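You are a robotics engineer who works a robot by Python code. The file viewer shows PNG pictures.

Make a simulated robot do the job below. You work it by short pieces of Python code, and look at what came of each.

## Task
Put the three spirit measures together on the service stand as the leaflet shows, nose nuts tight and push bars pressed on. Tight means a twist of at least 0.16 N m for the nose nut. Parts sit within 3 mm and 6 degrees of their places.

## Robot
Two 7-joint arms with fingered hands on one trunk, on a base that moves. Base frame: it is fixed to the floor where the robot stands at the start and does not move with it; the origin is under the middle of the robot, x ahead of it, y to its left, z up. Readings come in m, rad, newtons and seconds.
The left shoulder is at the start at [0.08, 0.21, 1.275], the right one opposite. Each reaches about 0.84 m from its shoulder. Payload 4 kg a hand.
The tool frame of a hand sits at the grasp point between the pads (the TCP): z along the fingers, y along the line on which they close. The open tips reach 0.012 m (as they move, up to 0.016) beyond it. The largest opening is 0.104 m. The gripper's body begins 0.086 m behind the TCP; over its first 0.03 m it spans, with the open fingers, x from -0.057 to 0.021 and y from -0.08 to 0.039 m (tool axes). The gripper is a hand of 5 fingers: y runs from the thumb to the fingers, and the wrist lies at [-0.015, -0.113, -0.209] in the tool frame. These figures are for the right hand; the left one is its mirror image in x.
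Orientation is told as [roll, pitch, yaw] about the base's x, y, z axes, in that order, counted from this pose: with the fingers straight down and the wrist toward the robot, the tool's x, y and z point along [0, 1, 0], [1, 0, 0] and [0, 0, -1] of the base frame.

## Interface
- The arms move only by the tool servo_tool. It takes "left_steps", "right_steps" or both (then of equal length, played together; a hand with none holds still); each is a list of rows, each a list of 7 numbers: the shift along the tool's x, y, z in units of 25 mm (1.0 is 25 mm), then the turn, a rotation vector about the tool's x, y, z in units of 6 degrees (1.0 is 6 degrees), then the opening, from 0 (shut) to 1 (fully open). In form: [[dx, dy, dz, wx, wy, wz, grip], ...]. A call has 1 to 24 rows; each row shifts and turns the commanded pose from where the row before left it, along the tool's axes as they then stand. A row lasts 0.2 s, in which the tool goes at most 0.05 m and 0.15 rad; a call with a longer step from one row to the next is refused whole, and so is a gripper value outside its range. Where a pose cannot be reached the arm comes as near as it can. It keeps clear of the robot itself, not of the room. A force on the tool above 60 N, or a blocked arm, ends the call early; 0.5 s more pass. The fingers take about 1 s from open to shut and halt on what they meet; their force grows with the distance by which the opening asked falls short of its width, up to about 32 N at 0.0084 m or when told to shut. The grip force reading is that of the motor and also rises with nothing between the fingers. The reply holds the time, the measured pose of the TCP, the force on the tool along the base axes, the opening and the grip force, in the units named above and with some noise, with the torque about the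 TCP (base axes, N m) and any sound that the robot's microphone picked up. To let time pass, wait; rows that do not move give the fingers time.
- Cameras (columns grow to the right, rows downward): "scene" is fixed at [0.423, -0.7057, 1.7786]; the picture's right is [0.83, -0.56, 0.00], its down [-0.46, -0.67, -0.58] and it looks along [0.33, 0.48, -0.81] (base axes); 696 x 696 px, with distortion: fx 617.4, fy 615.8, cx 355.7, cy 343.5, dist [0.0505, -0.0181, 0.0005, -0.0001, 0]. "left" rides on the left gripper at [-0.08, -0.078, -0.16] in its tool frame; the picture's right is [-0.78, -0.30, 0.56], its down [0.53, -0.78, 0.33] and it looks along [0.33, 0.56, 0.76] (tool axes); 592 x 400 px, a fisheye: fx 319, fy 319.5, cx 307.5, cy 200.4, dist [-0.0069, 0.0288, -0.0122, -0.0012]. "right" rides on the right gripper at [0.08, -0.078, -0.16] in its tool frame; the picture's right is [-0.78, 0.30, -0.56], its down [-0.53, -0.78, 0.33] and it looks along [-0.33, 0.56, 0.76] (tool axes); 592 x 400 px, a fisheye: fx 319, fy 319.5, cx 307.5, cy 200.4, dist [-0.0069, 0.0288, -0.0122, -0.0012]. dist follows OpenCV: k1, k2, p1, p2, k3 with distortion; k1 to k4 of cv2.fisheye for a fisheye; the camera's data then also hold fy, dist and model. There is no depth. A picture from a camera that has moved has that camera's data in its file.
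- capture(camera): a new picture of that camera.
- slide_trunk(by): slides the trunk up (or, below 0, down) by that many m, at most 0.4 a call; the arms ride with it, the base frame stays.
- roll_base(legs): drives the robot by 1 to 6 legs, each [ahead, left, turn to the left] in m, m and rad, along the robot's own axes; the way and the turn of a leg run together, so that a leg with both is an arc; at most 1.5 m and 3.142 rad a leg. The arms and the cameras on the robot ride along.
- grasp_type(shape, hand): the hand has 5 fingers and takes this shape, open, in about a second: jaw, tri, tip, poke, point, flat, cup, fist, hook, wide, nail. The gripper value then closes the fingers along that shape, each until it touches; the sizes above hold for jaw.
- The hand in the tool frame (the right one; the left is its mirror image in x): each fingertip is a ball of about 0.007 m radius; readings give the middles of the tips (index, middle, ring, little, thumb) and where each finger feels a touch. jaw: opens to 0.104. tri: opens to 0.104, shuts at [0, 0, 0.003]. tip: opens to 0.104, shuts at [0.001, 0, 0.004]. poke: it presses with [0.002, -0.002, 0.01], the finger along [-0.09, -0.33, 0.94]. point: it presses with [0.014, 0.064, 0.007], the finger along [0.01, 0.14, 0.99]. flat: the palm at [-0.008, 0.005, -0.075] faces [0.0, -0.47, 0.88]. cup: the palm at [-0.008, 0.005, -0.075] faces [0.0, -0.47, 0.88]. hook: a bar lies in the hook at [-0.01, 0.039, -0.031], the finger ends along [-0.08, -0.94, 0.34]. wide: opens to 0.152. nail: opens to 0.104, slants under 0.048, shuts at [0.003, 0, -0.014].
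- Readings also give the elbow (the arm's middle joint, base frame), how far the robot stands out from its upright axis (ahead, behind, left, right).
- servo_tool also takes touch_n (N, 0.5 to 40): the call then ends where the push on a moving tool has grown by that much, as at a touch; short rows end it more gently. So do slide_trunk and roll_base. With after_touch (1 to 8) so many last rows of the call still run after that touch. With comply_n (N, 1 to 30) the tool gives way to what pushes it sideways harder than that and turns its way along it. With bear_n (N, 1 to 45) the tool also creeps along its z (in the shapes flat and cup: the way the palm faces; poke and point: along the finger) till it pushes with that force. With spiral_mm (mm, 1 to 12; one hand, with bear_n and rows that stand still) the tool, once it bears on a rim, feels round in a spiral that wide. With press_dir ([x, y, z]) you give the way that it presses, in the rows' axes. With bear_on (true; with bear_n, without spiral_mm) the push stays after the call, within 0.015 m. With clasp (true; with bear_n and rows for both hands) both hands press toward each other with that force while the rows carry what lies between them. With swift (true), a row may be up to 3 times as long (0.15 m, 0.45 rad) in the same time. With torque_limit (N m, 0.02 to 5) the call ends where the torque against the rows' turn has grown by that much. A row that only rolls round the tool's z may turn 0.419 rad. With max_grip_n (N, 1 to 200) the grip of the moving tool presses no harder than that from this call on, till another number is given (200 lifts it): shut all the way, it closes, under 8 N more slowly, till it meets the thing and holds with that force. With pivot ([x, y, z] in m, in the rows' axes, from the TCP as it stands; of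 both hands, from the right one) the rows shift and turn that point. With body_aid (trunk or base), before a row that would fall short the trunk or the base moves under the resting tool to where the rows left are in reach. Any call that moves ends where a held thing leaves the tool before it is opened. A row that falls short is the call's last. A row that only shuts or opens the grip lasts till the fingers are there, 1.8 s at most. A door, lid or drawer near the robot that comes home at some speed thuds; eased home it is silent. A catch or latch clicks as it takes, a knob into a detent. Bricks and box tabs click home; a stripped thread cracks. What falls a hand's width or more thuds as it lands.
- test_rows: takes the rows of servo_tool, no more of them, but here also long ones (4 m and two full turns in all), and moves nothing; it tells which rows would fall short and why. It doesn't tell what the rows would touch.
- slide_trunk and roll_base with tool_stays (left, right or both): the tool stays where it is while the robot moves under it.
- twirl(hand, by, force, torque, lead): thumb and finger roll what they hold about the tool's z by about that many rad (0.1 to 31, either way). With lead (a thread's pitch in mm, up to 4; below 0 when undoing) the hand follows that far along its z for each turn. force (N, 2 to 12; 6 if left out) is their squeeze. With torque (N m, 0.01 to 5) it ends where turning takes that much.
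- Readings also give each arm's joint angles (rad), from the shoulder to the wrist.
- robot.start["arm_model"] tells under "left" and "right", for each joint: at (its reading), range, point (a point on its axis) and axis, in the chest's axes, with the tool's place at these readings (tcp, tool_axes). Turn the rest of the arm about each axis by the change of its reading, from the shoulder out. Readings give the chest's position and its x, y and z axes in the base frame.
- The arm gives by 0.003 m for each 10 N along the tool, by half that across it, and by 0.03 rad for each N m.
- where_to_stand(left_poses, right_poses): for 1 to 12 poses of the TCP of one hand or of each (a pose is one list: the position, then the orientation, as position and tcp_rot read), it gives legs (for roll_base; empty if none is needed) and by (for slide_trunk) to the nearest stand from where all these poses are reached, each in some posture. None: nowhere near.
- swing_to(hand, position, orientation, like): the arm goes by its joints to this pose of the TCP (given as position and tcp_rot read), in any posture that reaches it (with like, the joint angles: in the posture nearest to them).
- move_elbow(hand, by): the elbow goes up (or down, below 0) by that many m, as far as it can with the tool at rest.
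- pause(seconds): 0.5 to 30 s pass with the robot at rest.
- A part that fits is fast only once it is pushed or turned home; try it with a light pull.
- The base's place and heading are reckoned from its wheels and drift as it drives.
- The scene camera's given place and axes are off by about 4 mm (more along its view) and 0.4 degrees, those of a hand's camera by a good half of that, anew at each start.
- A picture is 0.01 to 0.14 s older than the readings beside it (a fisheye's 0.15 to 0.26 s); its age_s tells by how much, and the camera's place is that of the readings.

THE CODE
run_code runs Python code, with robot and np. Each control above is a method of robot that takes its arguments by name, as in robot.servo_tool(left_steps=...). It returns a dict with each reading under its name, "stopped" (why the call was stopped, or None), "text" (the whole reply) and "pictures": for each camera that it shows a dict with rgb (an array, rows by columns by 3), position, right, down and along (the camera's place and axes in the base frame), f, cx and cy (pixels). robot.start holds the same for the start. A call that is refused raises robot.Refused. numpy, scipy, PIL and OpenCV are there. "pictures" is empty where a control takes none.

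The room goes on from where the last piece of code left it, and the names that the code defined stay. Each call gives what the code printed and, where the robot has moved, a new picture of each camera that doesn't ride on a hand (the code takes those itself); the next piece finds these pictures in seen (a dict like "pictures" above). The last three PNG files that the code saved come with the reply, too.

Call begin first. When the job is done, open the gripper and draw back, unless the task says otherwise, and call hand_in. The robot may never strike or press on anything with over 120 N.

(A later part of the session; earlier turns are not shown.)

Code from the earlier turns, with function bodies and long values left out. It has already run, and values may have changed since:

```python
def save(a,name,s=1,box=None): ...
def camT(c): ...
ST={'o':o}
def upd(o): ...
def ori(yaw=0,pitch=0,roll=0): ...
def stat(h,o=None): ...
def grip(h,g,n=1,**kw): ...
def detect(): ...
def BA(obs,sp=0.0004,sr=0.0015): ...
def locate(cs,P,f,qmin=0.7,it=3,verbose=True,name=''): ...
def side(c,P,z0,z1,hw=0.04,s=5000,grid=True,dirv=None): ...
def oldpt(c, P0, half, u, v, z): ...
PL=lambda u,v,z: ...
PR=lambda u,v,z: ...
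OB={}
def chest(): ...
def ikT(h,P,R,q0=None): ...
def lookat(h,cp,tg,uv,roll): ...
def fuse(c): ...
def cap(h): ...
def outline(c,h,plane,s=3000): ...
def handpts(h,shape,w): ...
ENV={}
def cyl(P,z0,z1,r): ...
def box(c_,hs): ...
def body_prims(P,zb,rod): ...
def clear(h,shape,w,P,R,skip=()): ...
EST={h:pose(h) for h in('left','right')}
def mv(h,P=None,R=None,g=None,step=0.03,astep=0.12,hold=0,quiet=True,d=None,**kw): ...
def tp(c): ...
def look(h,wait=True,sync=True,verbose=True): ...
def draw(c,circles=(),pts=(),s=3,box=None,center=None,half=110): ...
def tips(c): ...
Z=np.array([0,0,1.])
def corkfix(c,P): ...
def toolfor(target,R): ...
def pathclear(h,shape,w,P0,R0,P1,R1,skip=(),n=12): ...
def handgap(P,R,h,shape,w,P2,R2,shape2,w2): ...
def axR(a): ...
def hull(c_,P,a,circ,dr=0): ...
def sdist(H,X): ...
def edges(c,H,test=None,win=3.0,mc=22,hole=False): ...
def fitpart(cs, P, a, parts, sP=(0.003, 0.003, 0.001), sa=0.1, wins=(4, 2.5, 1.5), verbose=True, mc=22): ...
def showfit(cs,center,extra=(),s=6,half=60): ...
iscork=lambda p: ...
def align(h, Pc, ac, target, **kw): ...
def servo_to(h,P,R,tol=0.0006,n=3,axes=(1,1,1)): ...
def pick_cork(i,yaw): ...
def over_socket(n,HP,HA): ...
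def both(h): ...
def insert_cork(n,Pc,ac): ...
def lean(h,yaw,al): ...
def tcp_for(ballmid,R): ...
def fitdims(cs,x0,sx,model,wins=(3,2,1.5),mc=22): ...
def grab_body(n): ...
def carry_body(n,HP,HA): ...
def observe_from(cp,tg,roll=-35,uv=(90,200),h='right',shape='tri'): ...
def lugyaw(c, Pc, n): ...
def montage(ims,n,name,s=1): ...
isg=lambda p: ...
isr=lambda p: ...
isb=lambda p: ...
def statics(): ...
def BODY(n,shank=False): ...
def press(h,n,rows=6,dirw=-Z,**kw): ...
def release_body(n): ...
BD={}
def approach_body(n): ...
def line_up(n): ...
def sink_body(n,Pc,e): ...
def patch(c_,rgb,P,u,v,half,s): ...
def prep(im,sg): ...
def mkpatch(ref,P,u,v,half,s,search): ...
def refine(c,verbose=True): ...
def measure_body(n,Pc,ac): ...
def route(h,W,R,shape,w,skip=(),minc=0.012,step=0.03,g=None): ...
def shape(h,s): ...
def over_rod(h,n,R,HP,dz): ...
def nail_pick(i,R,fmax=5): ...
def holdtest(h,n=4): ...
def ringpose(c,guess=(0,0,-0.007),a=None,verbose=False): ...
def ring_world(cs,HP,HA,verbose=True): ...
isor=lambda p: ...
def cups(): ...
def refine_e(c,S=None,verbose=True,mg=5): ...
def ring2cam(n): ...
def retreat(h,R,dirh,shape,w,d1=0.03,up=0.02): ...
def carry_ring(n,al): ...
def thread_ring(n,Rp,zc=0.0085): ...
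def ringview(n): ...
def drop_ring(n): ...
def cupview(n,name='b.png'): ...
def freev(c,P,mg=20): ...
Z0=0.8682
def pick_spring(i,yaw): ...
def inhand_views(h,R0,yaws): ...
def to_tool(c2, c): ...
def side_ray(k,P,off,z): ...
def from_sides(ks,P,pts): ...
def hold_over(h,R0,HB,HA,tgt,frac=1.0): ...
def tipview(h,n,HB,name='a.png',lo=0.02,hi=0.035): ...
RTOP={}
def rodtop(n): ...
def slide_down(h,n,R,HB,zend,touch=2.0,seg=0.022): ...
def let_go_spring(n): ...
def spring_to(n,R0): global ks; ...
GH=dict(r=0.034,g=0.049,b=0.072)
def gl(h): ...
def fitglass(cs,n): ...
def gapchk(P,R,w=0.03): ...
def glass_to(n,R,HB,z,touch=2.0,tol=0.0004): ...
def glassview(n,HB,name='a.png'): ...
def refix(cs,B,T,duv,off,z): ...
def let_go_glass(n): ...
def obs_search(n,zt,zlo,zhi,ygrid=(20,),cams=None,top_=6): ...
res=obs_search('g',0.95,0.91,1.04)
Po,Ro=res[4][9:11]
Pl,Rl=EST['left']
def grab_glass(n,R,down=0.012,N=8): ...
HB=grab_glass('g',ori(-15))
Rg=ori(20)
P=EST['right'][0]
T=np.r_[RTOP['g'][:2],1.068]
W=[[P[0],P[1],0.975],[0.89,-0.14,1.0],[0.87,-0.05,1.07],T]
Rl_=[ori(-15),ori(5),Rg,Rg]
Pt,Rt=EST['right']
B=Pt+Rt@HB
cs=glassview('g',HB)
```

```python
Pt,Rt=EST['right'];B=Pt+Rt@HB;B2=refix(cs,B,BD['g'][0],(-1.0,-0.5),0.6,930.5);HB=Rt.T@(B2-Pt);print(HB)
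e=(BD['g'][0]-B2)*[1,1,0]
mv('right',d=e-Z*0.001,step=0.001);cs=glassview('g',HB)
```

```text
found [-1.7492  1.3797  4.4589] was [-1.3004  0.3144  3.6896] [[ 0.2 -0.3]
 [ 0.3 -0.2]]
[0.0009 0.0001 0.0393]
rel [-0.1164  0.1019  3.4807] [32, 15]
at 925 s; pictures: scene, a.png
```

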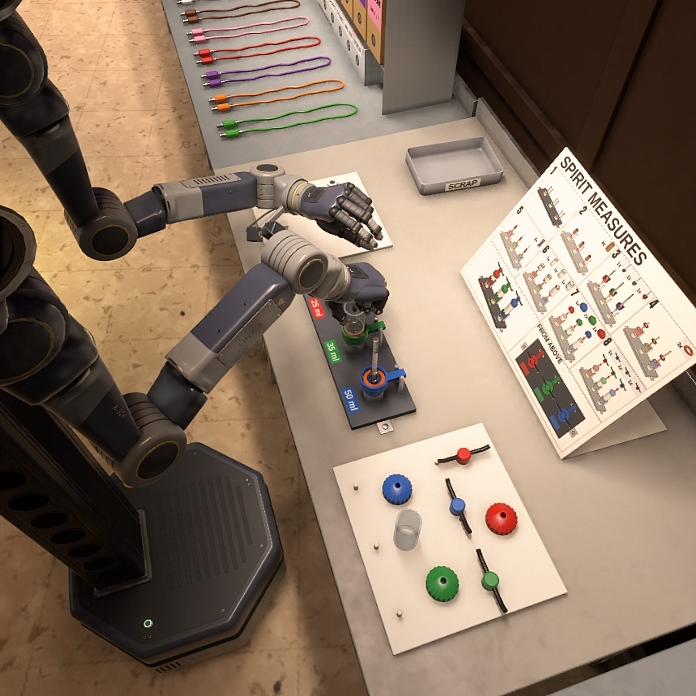

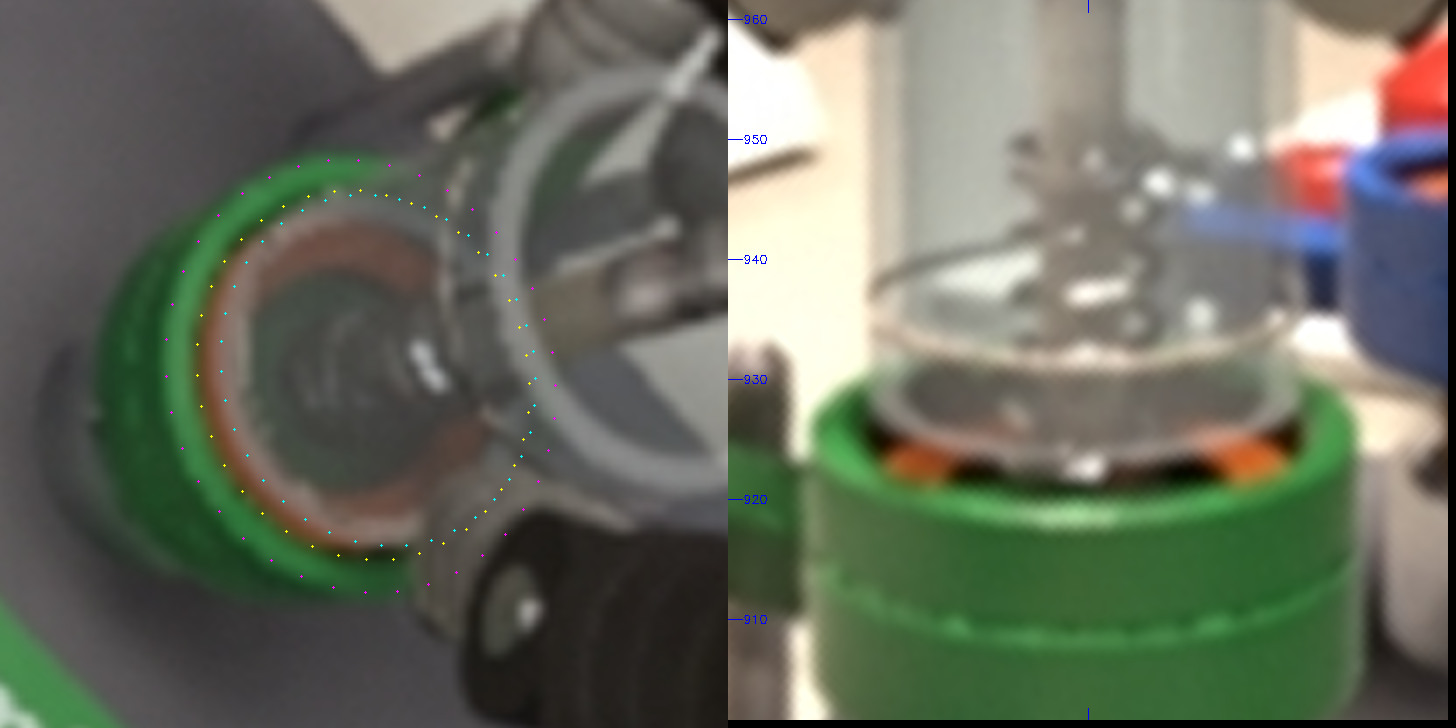

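```python
o=mv('right',d=-Z*0.0098,step=0.001,touch_n=1.8,quiet=False);cs=glassview('g',HB);stat('right')
```

```text
right t 927.9 P [0.7876 0.0458 0.9626] rpy [-0.2  0.4 20.1] F [ 0.6  0.2 -0.6] T [ 0.   -0.01 -0.02] w 0.0294 gf 6.2 stopped: stopped in row 10 (right hand): the force on the tool changed by as much as was asked; the commanded pose now lies on the row's line, as far along as the tool got
    right_touch: [[0.0078, 0.0171, 0.0025], [-0.0061, 0.0158, 0.0046], -, -, [0.0015, -0.0169, 0.0031]] | right joints allow a turn about the tool's z of: [2.967, -3.142] | stopped in row 10 (right hand): the force on the tool changed by as much as was asked; the commanded pose now lies on the row's line, as far along as the tool got
    meas-cmd [-0.2 -1.4  3. ] 0.18
rel [ 0.0996 -0.9996 -3.893 ] [31, 15]
right t 928.4 P [0.7876 0.0459 0.9626] rpy [-0.1  0.2 20. ] F [-0.2 -0.5  0.1] T [-0.02 -0.03  0.03] w 0.0293 gf 7.0 stopped: None
    left_mean force: [0.1, -0.28, -0.48] | right_mean force: [-0.13, -0.07, -0.28] | right_touch: [[0.0083, 0.0166, 0.0032], [-0.0067, 0.0149, 0.0041], -, -, [0.0, -0.0165, 0.0032]]
at 928 s; pictures: scene, a.png
```

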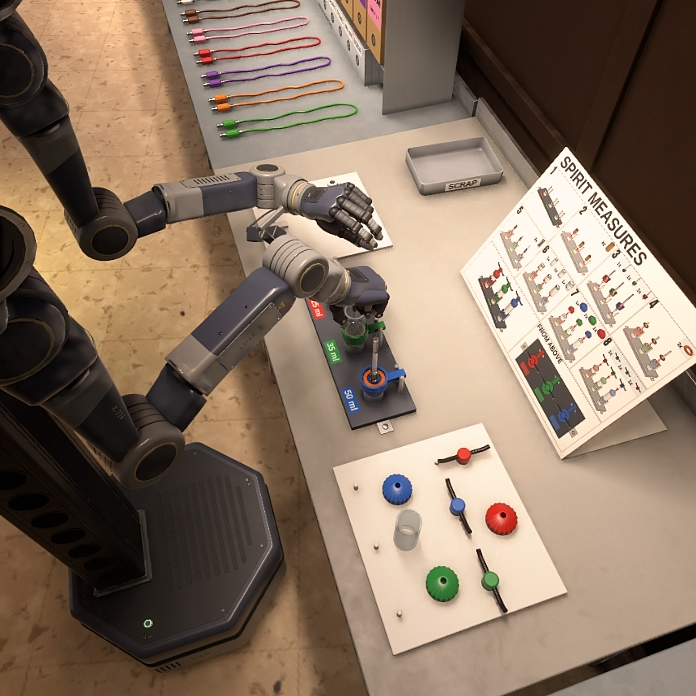

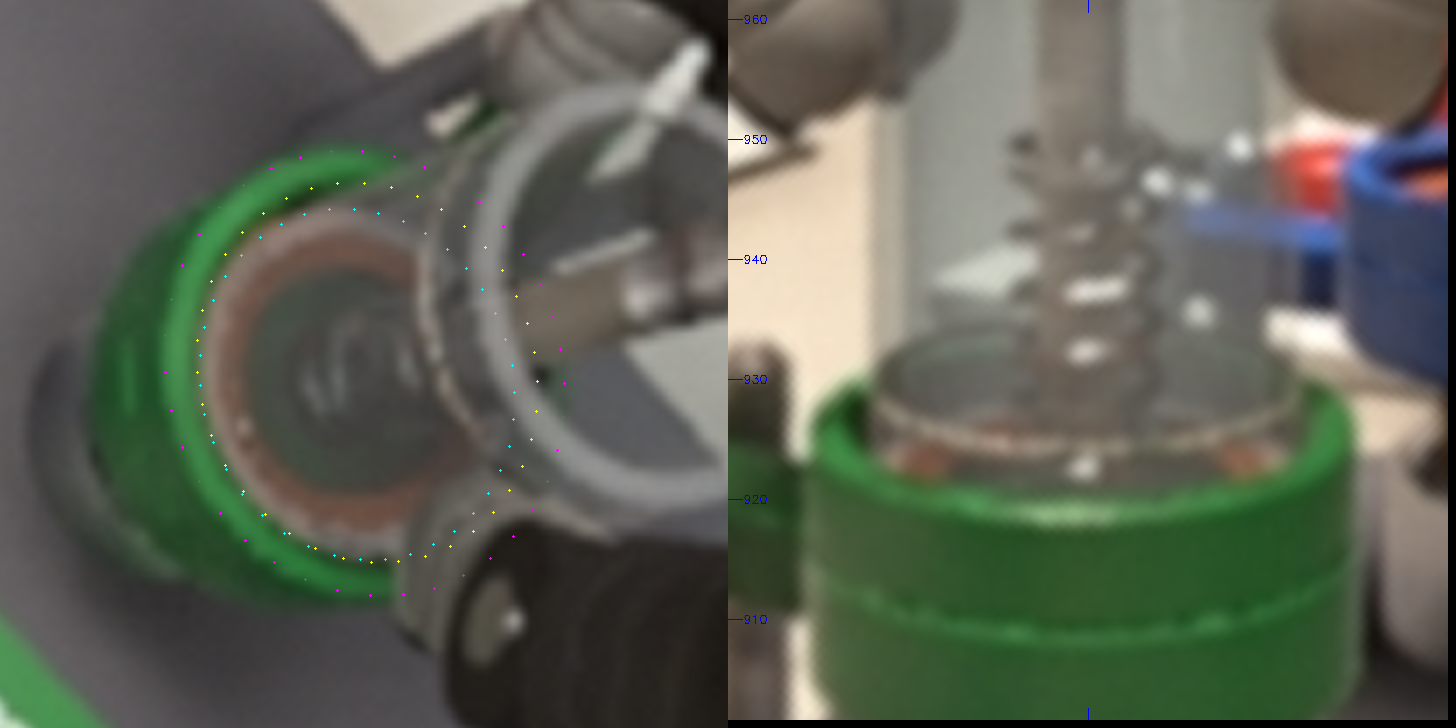

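```python
o=mv('right',d=-Z*0.0012,step=0.0005,touch_n=2.5);upd(robot.pause(seconds=0.6));stat('right')
cs=let_go_glass('g')
```

```text
right t 930.4 P [0.7875 0.0459 0.9626] rpy [ 0.   0.2 20. ] F [-0.1  0.5  1.1] T [ 0.01 -0.02 -0.04] w 0.0293 gf 7.2 stopped: stopped in row 3 (right hand): the force on the tool changed by as much as was asked; the commanded pose now lies on the row's line, as far along as the tool got
    right_touch: [[0.0078, 0.0175, 0.0037], [-0.0064, 0.0146, 0.0043], -, -, [0.0001, -0.0174, 0.0033]] | right joints allow a turn about the tool's z of: [2.967, -3.142] | stopped in row 3 (right hand): the force on the tool changed by as much as was asked; the commanded pose now lies on the row's line, as far along as the tool got
    meas-cmd [-0.6 -0.2  1.8] 0.12
right t 931.0 P [0.788  0.0454 0.9625] rpy [ 0.   0.2 20. ] F [-0.1  0.3  0.5] T [0.   0.02 0.02] w 0.0292 gf 7.0 stopped: None
    left_mean force: [0.06, -0.1, 0.1] | right_mean force: [0.21, -0.44, 0.72] | right_touch: [[0.008, 0.0161, 0.0031], [-0.0064, 0.0147, 0.0036], -, -, [0.0004, -0.0168, 0.0031]]
at 936 s; pictures: scene, a.png
```

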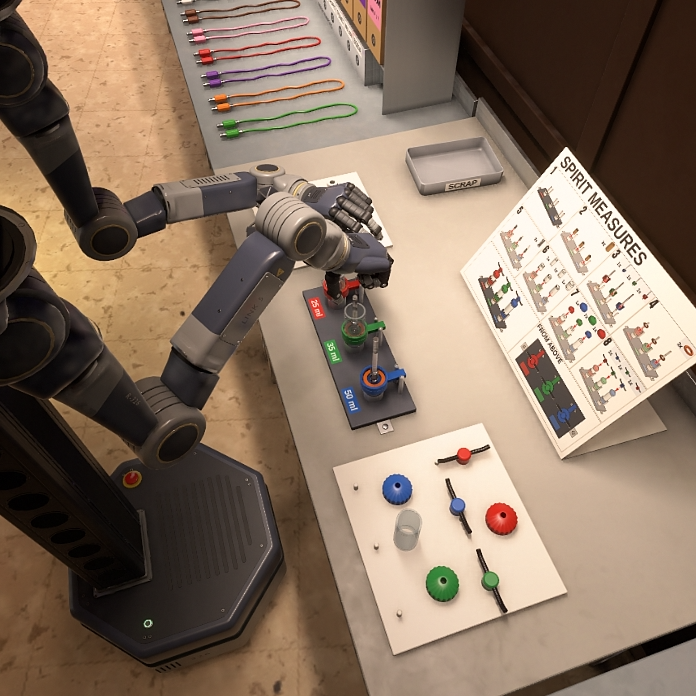

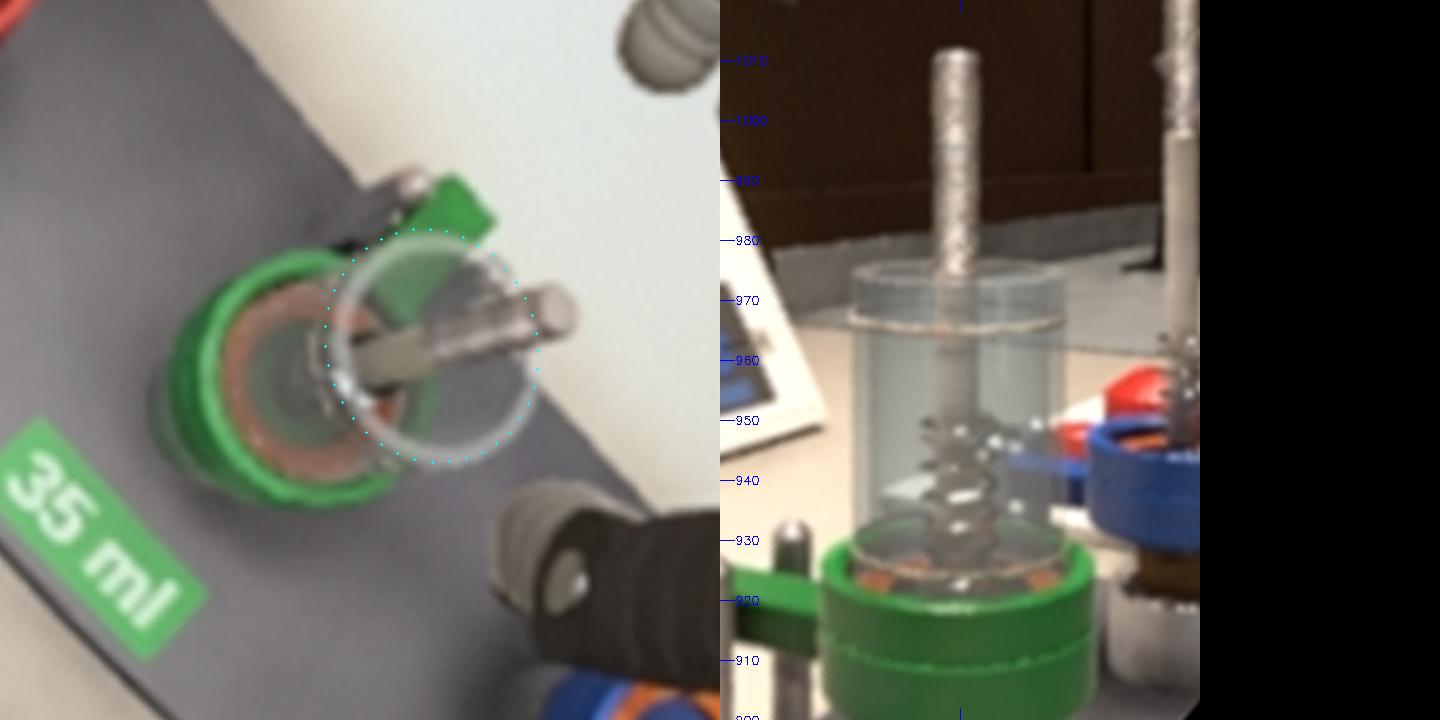

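```python
P=OB['glassb'];P[2]=Z0+0.075;GH['b']=0.075;R=ori(-20)
route('right',[EST['right'][0]+Z*0.035,[0.77,-0.15,1.07],P+Z*0.09],[ori(20),ori(0),R],'tri',0.05,g=0.52,minc=0.008)
c1=look('right')
route('right',[P+Z*0.035],R,'tri',0.05,minc=0.004)
c2=look('right')
montage([draw(c,[(P,0.018),(np.r_[P[:2],Z0],0.018)],s=4,center=P-Z*0.035,half=85) for c in (c1,c2)],2,'a.png')
res=obs_search('b',0.965,0.91,1.06,top_=10)
```

```text
route [(0.0269, 'bodyg'), (0.0283, 'bodyb'), (0.0802, 'bodyb')]
lm 3 ['hr', 'hg'] d [ 0.3  0.6  0.3  0.1 -0.1  0.1] res 0.06
seen pose [ 0.7516 -0.3053  1.0344] [ -0.08   0.2  -19.74] seen-cmd [-0.8 -0.8  1.2]
route [(0.0298, 'glassb')]
lm 2 ['hr', 'hg'] d [ 1.2  0.9  0.6 -0.   0.   0.7] res 0.15
seen pose [ 0.7517 -0.3052  0.9774] [ -0.07  -0.25 -20.23] seen-cmd [-0.7 -0.7 -0.8]
(120, 0.19, 1.03, 45, (510, 200), np.float64(0.0226), np.float64(0.026), np.float64(0.96), array([0.8641, 0.0155, 1.0294]))
(120, 0.22, 1.03, 45, (510, 200), np.float64(0.029), np.float64(0.048), np.float64(0.94), array([0.849 , 0.0416, 1.0364]))
(120, 0.22, 1.06, 20, (510, 200), np.float64(0.0244), np.float64(0.076), np.float64(1.19), array([0.8502, 0.065 , 1.0018]))
(120, 0.22, 1.06, 45, (510, 200), np.float64(0.0422), np.float64(0.043), np.float64(1.1), array([0.8488, 0.042 , 1.0465]))
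(135, 0.22, 1.06, 45, (510, 200), np.float64(0.025), np.float64(0.054), np.float64(0.92), array([0.821 , 0.0546, 1.0465]))
at 942 s; pictures: scene, a.png
```

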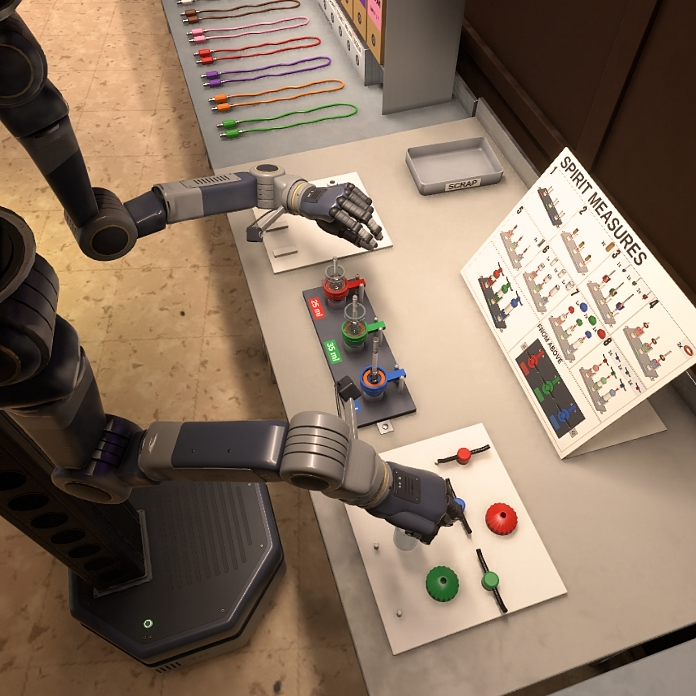

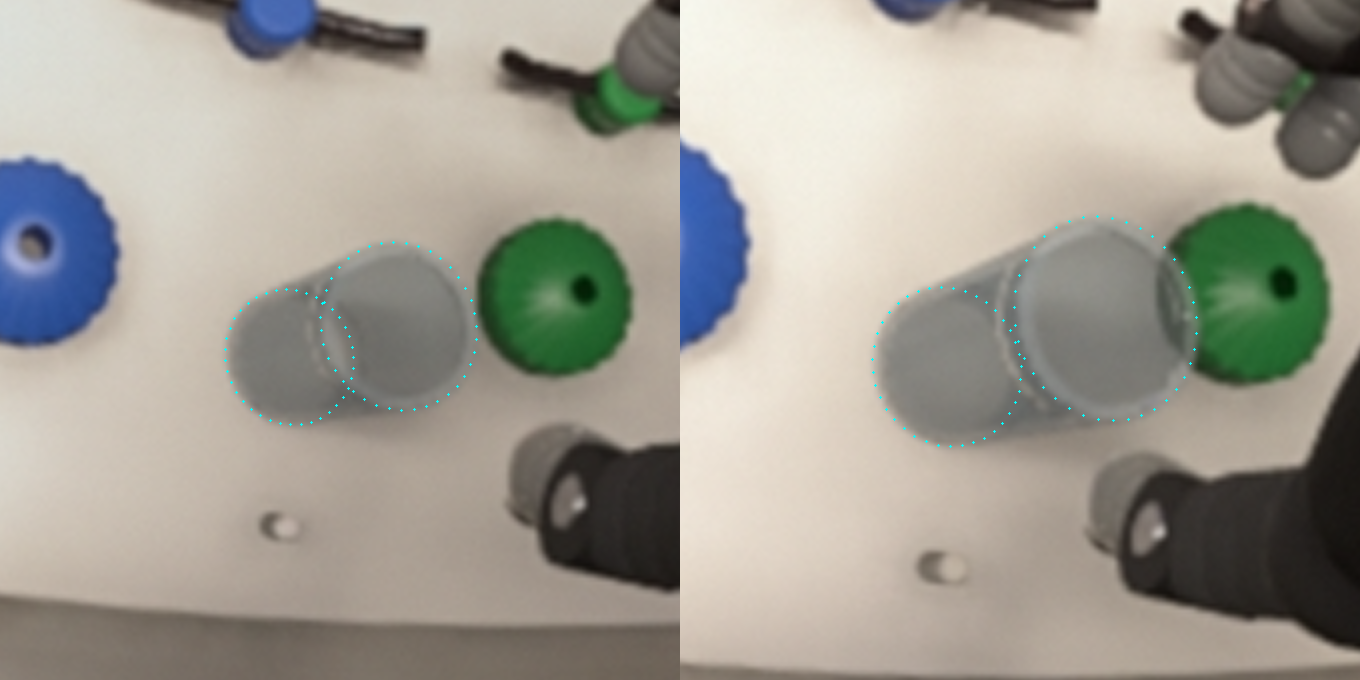

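```python
Po,Ro=res[3][9:11];Pl,Rl=EST['left']
route('left',[Pl+Z*0.05,np.r_[Po[:2],Pl[2]+0.055],Po],[Rl,Ro,Ro],'tri',0.02)
HB=grab_glass('b',ori(-20),down=0.016,N=9);print(HB)
```

```text
route [(0.0361, 'bodyr'), (0.0569, 'bodyg'), (0.0422, 'bodyg')]
servo err mm [-1.5 -1.8 -0.1] tries 1
servo err mm [-0.5 -0.2  0.1] tries 1
right t 954.0 P [ 0.7528 -0.3042  0.9263] rpy [ -0.2  -0.1 -20.3] F [-0.  -0.3  0. ] T [ 0.03 -0.01  0.05] w 0.0296 gf 9.1 stopped: None
    left_mean force: [-0.17, -0.13, -0.1] | right_mean force: [0.08, 0.28, 0.05] | right_touch: [[0.0077, 0.017, 0.0043], [-0.0084, 0.0173, 0.0042], -, -, [-0.0009, -0.017, 0.0027]]
[[0.0086, 0.0207, 0.0039], [-0.0088, 0.0211, 0.0037], [-0.0247, -0.0065, -0.0642], [-0.0356, -0.0069, -0.0697], [0.0003, -0.0236, 0.0029]]
lm 2 ['hr', 'hg'] d [ 0.1  0.3  0.5 -0.2  0.3  0.6] res 0.18
seen pose [ 0.7526 -0.3041  0.9274] [ -0.29  -0.07 -20.27] seen-cmd [-0.3  0.1  0.2]
lm 1 ['hr'] d [ 0.3  0.8 -0.1  0.1 -0.   0.2] res 0.04
seen pose [ 0.7528 -0.3033  0.939 ] [ -0.25  -0.06 -20.3 ] seen-cmd [ 0.2  0.8 -0.3]
[-0.0003  0.0002  0.0592]
at 956 s; pictures: scene, a.png
```

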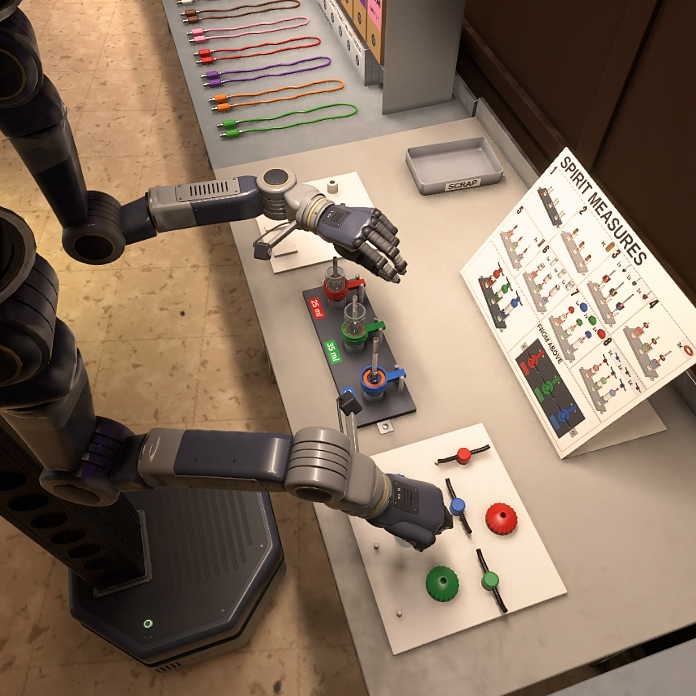

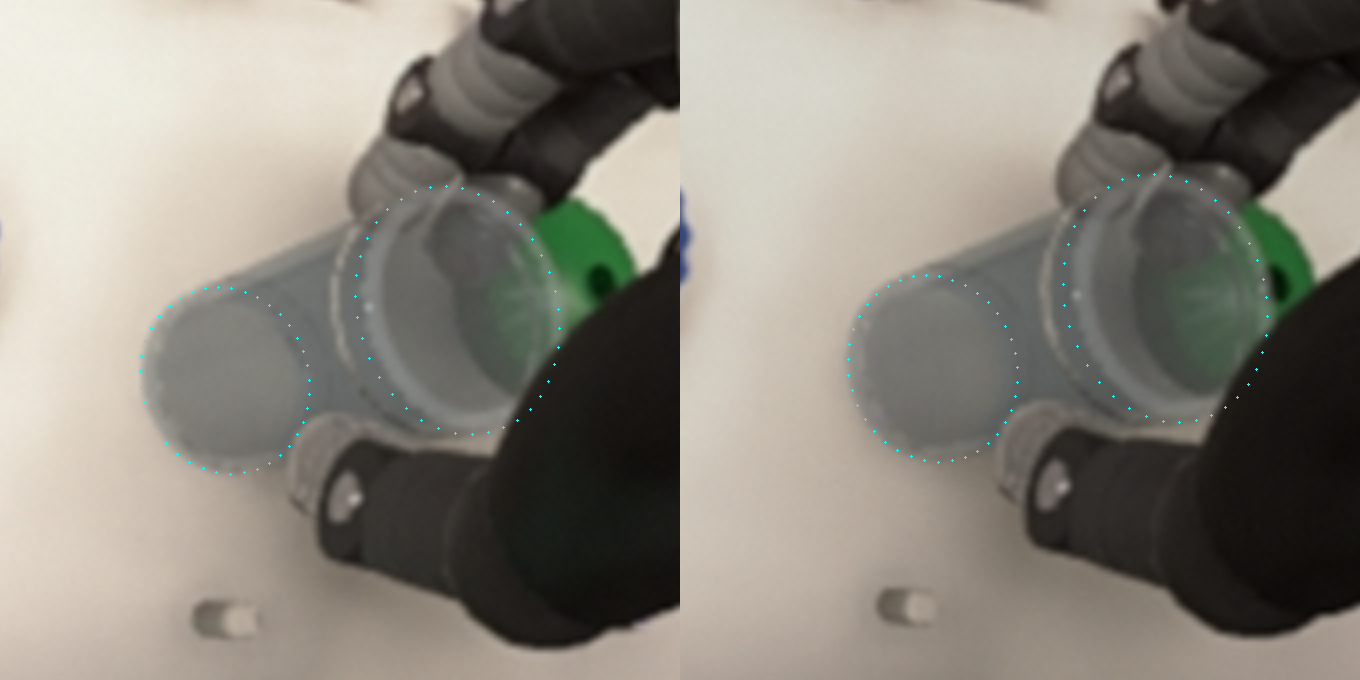

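```python
Rg=ori(20);P=EST['right'][0];T=np.r_[RTOP['b'][:2],1.113]
W=[[P[0],P[1],0.98],[0.78,-0.17,1.0],[0.785,-0.14,1.113],T];Rl_=[ori(-20),ori(5),Rg,Rg]
print([gapchk(w,r_) for w,r_ in zip(W,Rl_)]);assert min(gapchk(w,r_) for w,r_ in zip(W,Rl_))>0.02
route('right',W,Rl_,'tri',0.03,step=0.02,minc=0.008)
servo_to('right',np.r_[RTOP['b'][:2],1.046]-Rg@HB,Rg,0.001,2)
cs=both('right');Pt,Rt=EST['right'];B=Pt+Rt@HB
montage([draw(cs[0],[(B,0.018),(B+Z*GH['b'],0.018)],s=4,center=Pt-Z*0.03,half=85),side(cs[1],B,1.02,1.135,0.035,6000)],2,'b.png')
```

```text
[np.float64(0.233), np.float64(0.166), np.float64(0.136), np.float64(0.057)]
route [(0.0592, 'nutg'), (0.0869, 'nutb'), (0.0765, 'bodyb'), (0.0684, 'bodyb')]
servo err mm [-1.4 -0.6  1.1] tries 1
at 965 s; pictures: scene, b.png
```

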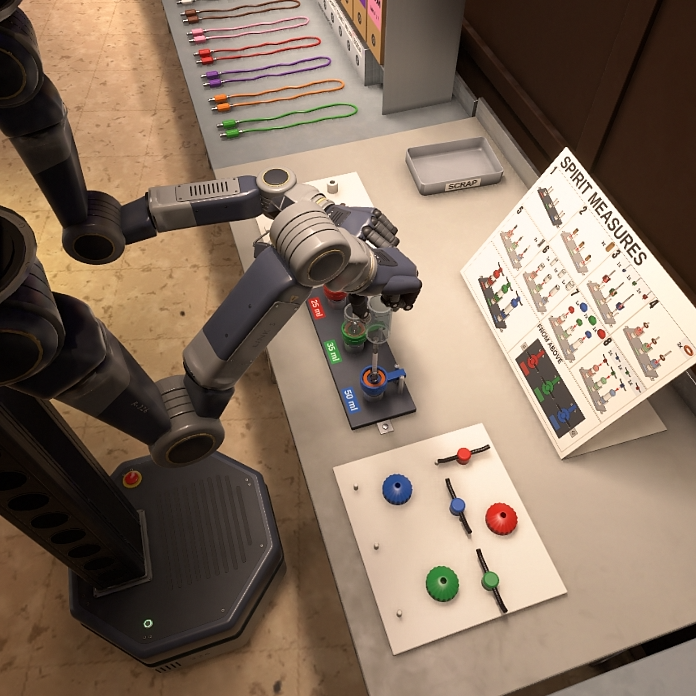

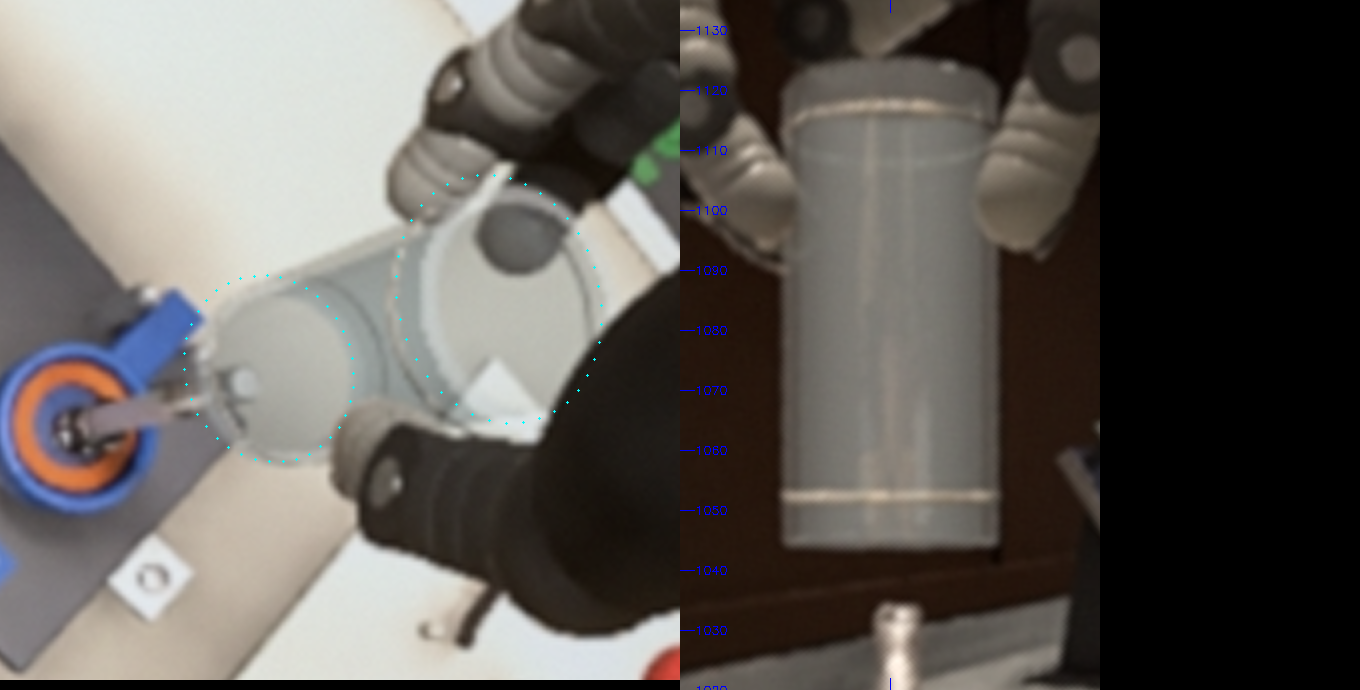

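```python
B2=refix(cs,B,B,(2.6,0.6),0.2,1044.3);HB=Rt.T@(B2-Pt);print(HB)
glass_to('b',Rg,HB,0.965,tol=0.001);glass_to('b',Rg,HB,BD['b'][0][2]+0.004,tol=0.0006);cs=glassview('b',HB)
```

```text
found [ 1.3063 -2.0828 -0.611 ] was [0. 0. 0.] [[-0.1  0.3]
 [-0.3  0.2]]
[-0.0027  0.0007  0.0598]
servo err mm [ 0.3  0.5 -0.3] tries 1
servo err mm [-0.1  0.5  0.2] tries 3
rel [-0.0041 -0.1492  3.8038] [37, 24]
at 976 s; pictures: scene, a.png
```

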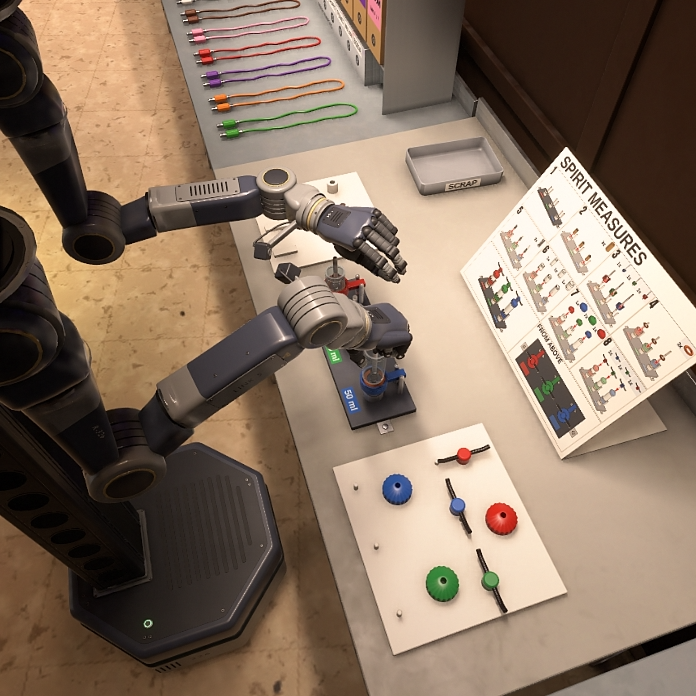

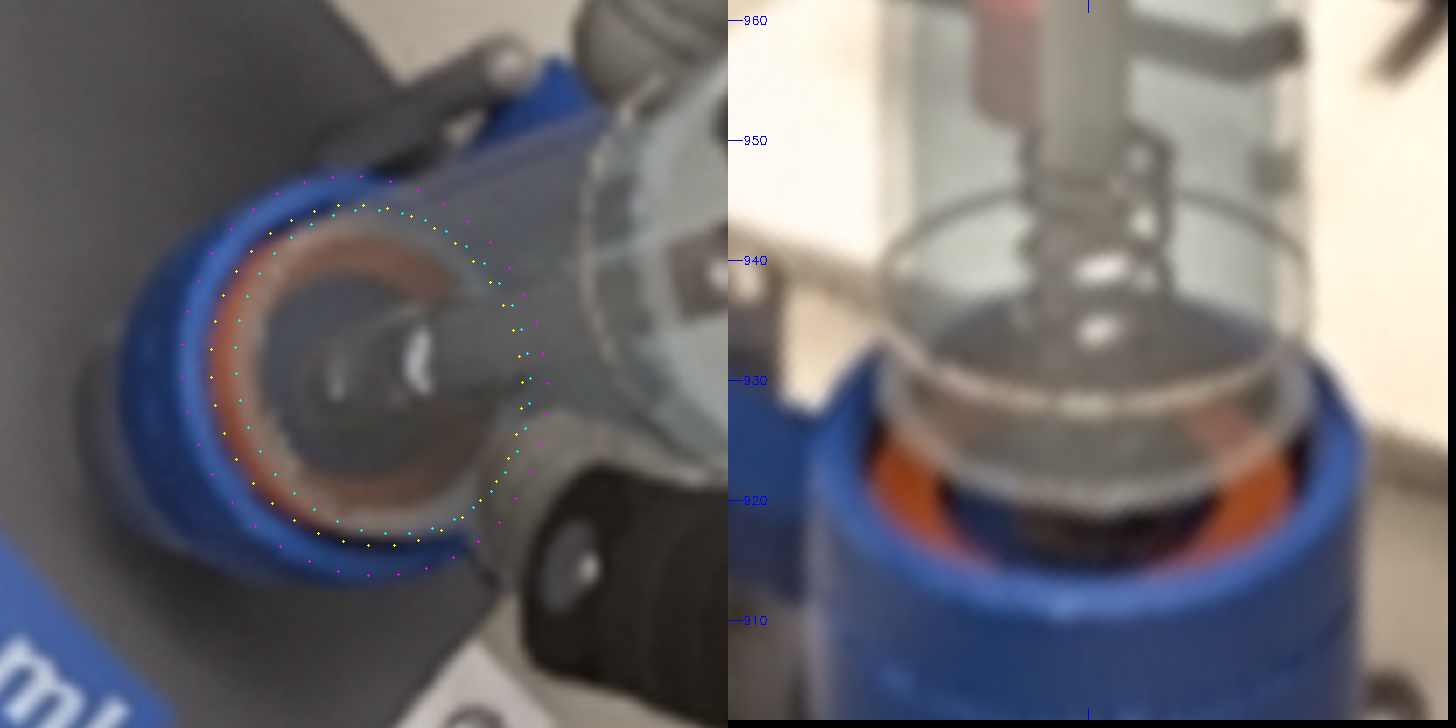

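```python
mv('right',d=[0.0005,0.0004,-0.001],step=0.001)
o=mv('right',d=-Z*0.0095,step=0.001,touch_n=1.8,quiet=False);cs=glassview('b',HB);stat('right')
```

```text
right t 978.8 P [ 0.7851 -0.0558  0.9805] rpy [ 0.2 -0.2 19.9] F [-0.1  0.7 -0.1] T [ 0.    0.   -0.03] w 0.0309 gf 9.2 stopped: None
    right_touch: [[0.0074, 0.015, 0.0029], [-0.0081, 0.0178, 0.0024], -, -, [-0.0004, -0.0175, 0.0034]] | right joints allow a turn about the tool's z of: [3.491, -3.316]
    meas-cmd [-0.6 -0.7  0.8] 0.17
rel [ 0.2844  0.6539 -5.6096] [37, 25]
right t 979.3 P [ 0.7852 -0.0555  0.9803] rpy [ 0.2 -0.2 19.9] F [-0.1 -0.9  0.6] T [ 0.02 -0.02  0.  ] w 0.031 gf 9.1 stopped: None
    left_mean force: [-0.11, -0.32, -0.09] | right_mean force: [0.41, -0.05, 0.41] | right_touch: [[0.0073, 0.0154, 0.0033], [-0.0079, 0.0169, 0.0035], -, -, [0.0005, -0.0167, 0.0035]]
at 979 s; pictures: scene, a.png
```

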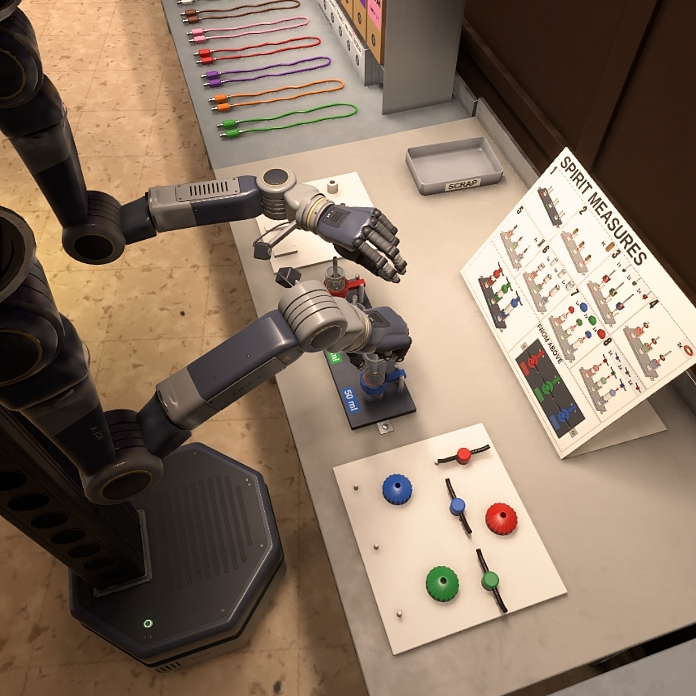

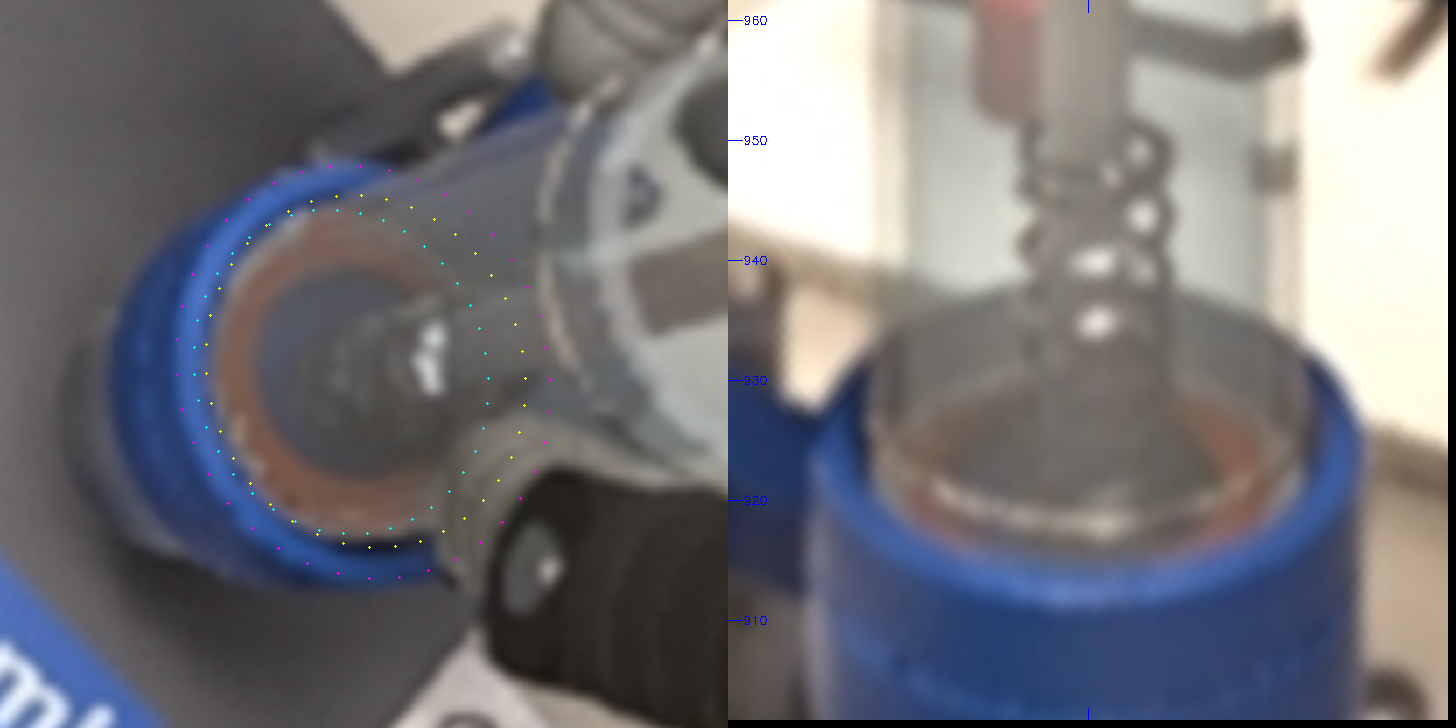

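```python
o=mv('right',d=-Z*0.0012,step=0.0005,touch_n=2.5);upd(robot.pause(seconds=0.6));stat('right')
GH['b']=0.076
cs=let_go_glass('b')
save(side(cs[1],BD['b'][0],0.90,1.05,0.04,5000),'b.png')
```

```text
right t 980.8 P [ 0.7859 -0.0556  0.9803] rpy [ 0.2 -0.3 19.9] F [-0.4 -0.   3.3] T [-0.02  0.02  0.01] w 0.0313 gf 8.5 stopped: None
    left_mean force: [-0.12, -0.05, -0.34] | right_mean force: [-0.27, 0.19, 3.03] | right_touch: [[0.0076, 0.016, 0.0034], [-0.0078, 0.0169, 0.0027], -, -, [-0.0003, -0.0168, 0.0036]]
at 986 s; pictures: scene, a.png, b.png
```

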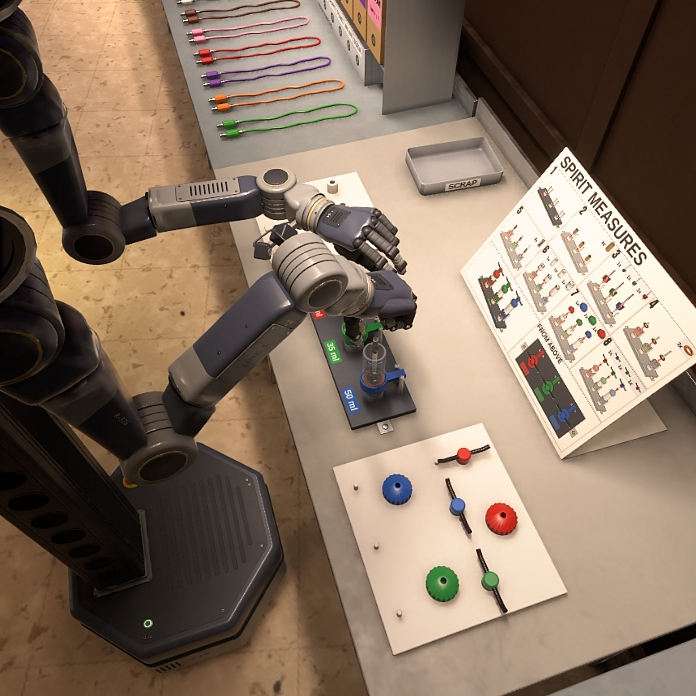

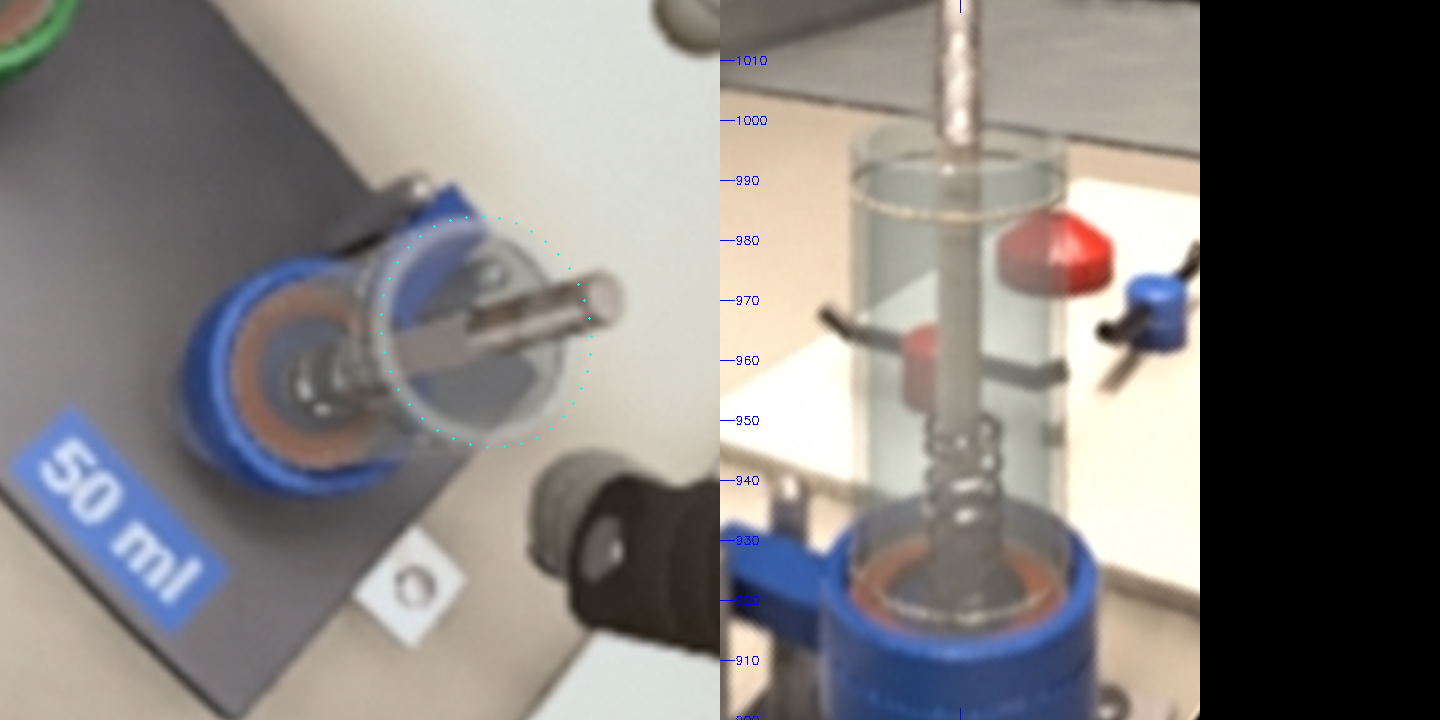

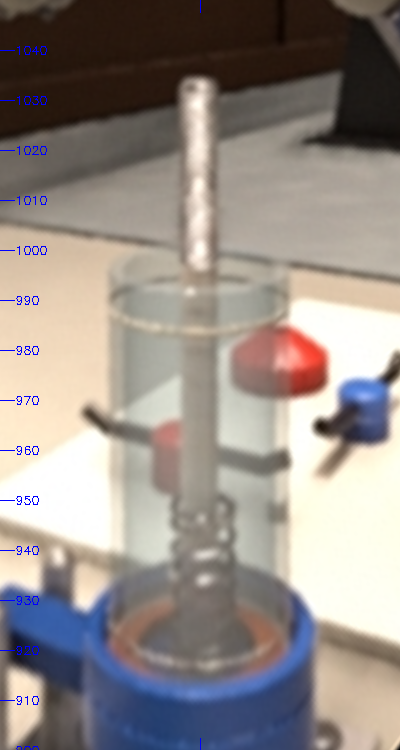

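```python
GT=dict(r=0.959,g=0.9745,b=0.9965)
for n in 'rgb':ENV['gl'+n]=[cyl(BD[n][0],0.92,GT[n],0.0185)]
P=OB['nutr'].copy();P[2]=0.891
for yaw in (-90,-70,-50,-30,0,20):
    Pg=np.r_[P[:2],0.8795];print(yaw,clear('right','tri',0.06,Pg,ori(yaw),('nutr','table'))[:2],np.round(ikT('right',Pg,ori(yaw))[1:3],3))
R=ori(-55)
route('right',[[0.80,-0.13,1.07],P+Z*0.09],[ori(0),R],'tri',0.06,g=0.6,minc=0.008)
Po,Ro,cl,gp=observe_from([0.62,0.30,0.99],np.r_[BD['r'][0][:2],0.97],45,(500,200),'left')
Pl,Rl=EST['left']
route('left',[Pl+Z*0.03,[Po[0],Po[1],Pl[2]+0.03],Po],[Rl,Ro,Ro],'tri',0.02)
c1=look('right');route('right',[P+Z*0.03],R,'tri',0.06,minc=0.004);c2=look('right')
NUT=[(0,0.0225),(0.012,0.0225),(0.023,0.006)]
ims=[draw(c,[(np.r_[P[:2],Z0+z],r_) for z,r_ in NUT]+[(P,0.004)],s=6,center=P-Z*0.01,half=60) for c in (c1,c2)]
montage(ims,2,'a.png')
cl_=cap('left');save(cl_['rgb'],'b.png',2)
```

```text
-90 (np.float64(0.0278), 'barg') [0.    0.524]
-70 (np.float64(0.0222), 'barb') [0.    0.784]
-50 (np.float64(0.0094), 'barb') [0.    0.938]
-30 (np.float64(0.0052), 'barb') [0.    1.002]
0 (np.float64(0.001), 'barb') [0.   0.93]
20 (np.float64(0.0061), 'barb') [0.    0.769]
route [(0.0318, 'bodyb'), (0.0727, 'bodyb')]
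obs [0.809  0.2663 1.0249] (np.float64(0.0243), 'bodyr', array([ 0.   , -0.033, -0.032])) 0.44884521249411535 (np.float64(8.44005603138621e-06), np.float64(0.6717790361025742))
route [(0.0422, 'bodyg'), (0.0575, 'bodyr'), (0.0848, 'table')]
lm 4 ['hr'] d [ 0.9  0.3 -0.6  0.  -0.   0.1] res 0.06
seen pose [ 0.8983 -0.3195  0.9829] [ -0.2   -0.66 -54.62] seen-cmd [0.5 1.8 1.9]
route [(0.0311, 'nutr')]
lm 3 ['hr', 'hg'] d [ 2.   1.  -0.  -0.4  1.   0.3] res 0.21
seen pose [ 0.899  -0.3222  0.9205] [ -0.01   0.31 -54.99] seen-cmd [ 1.2 -0.9 -0.5]
at 996 s; pictures: scene, a.png, b.png
```

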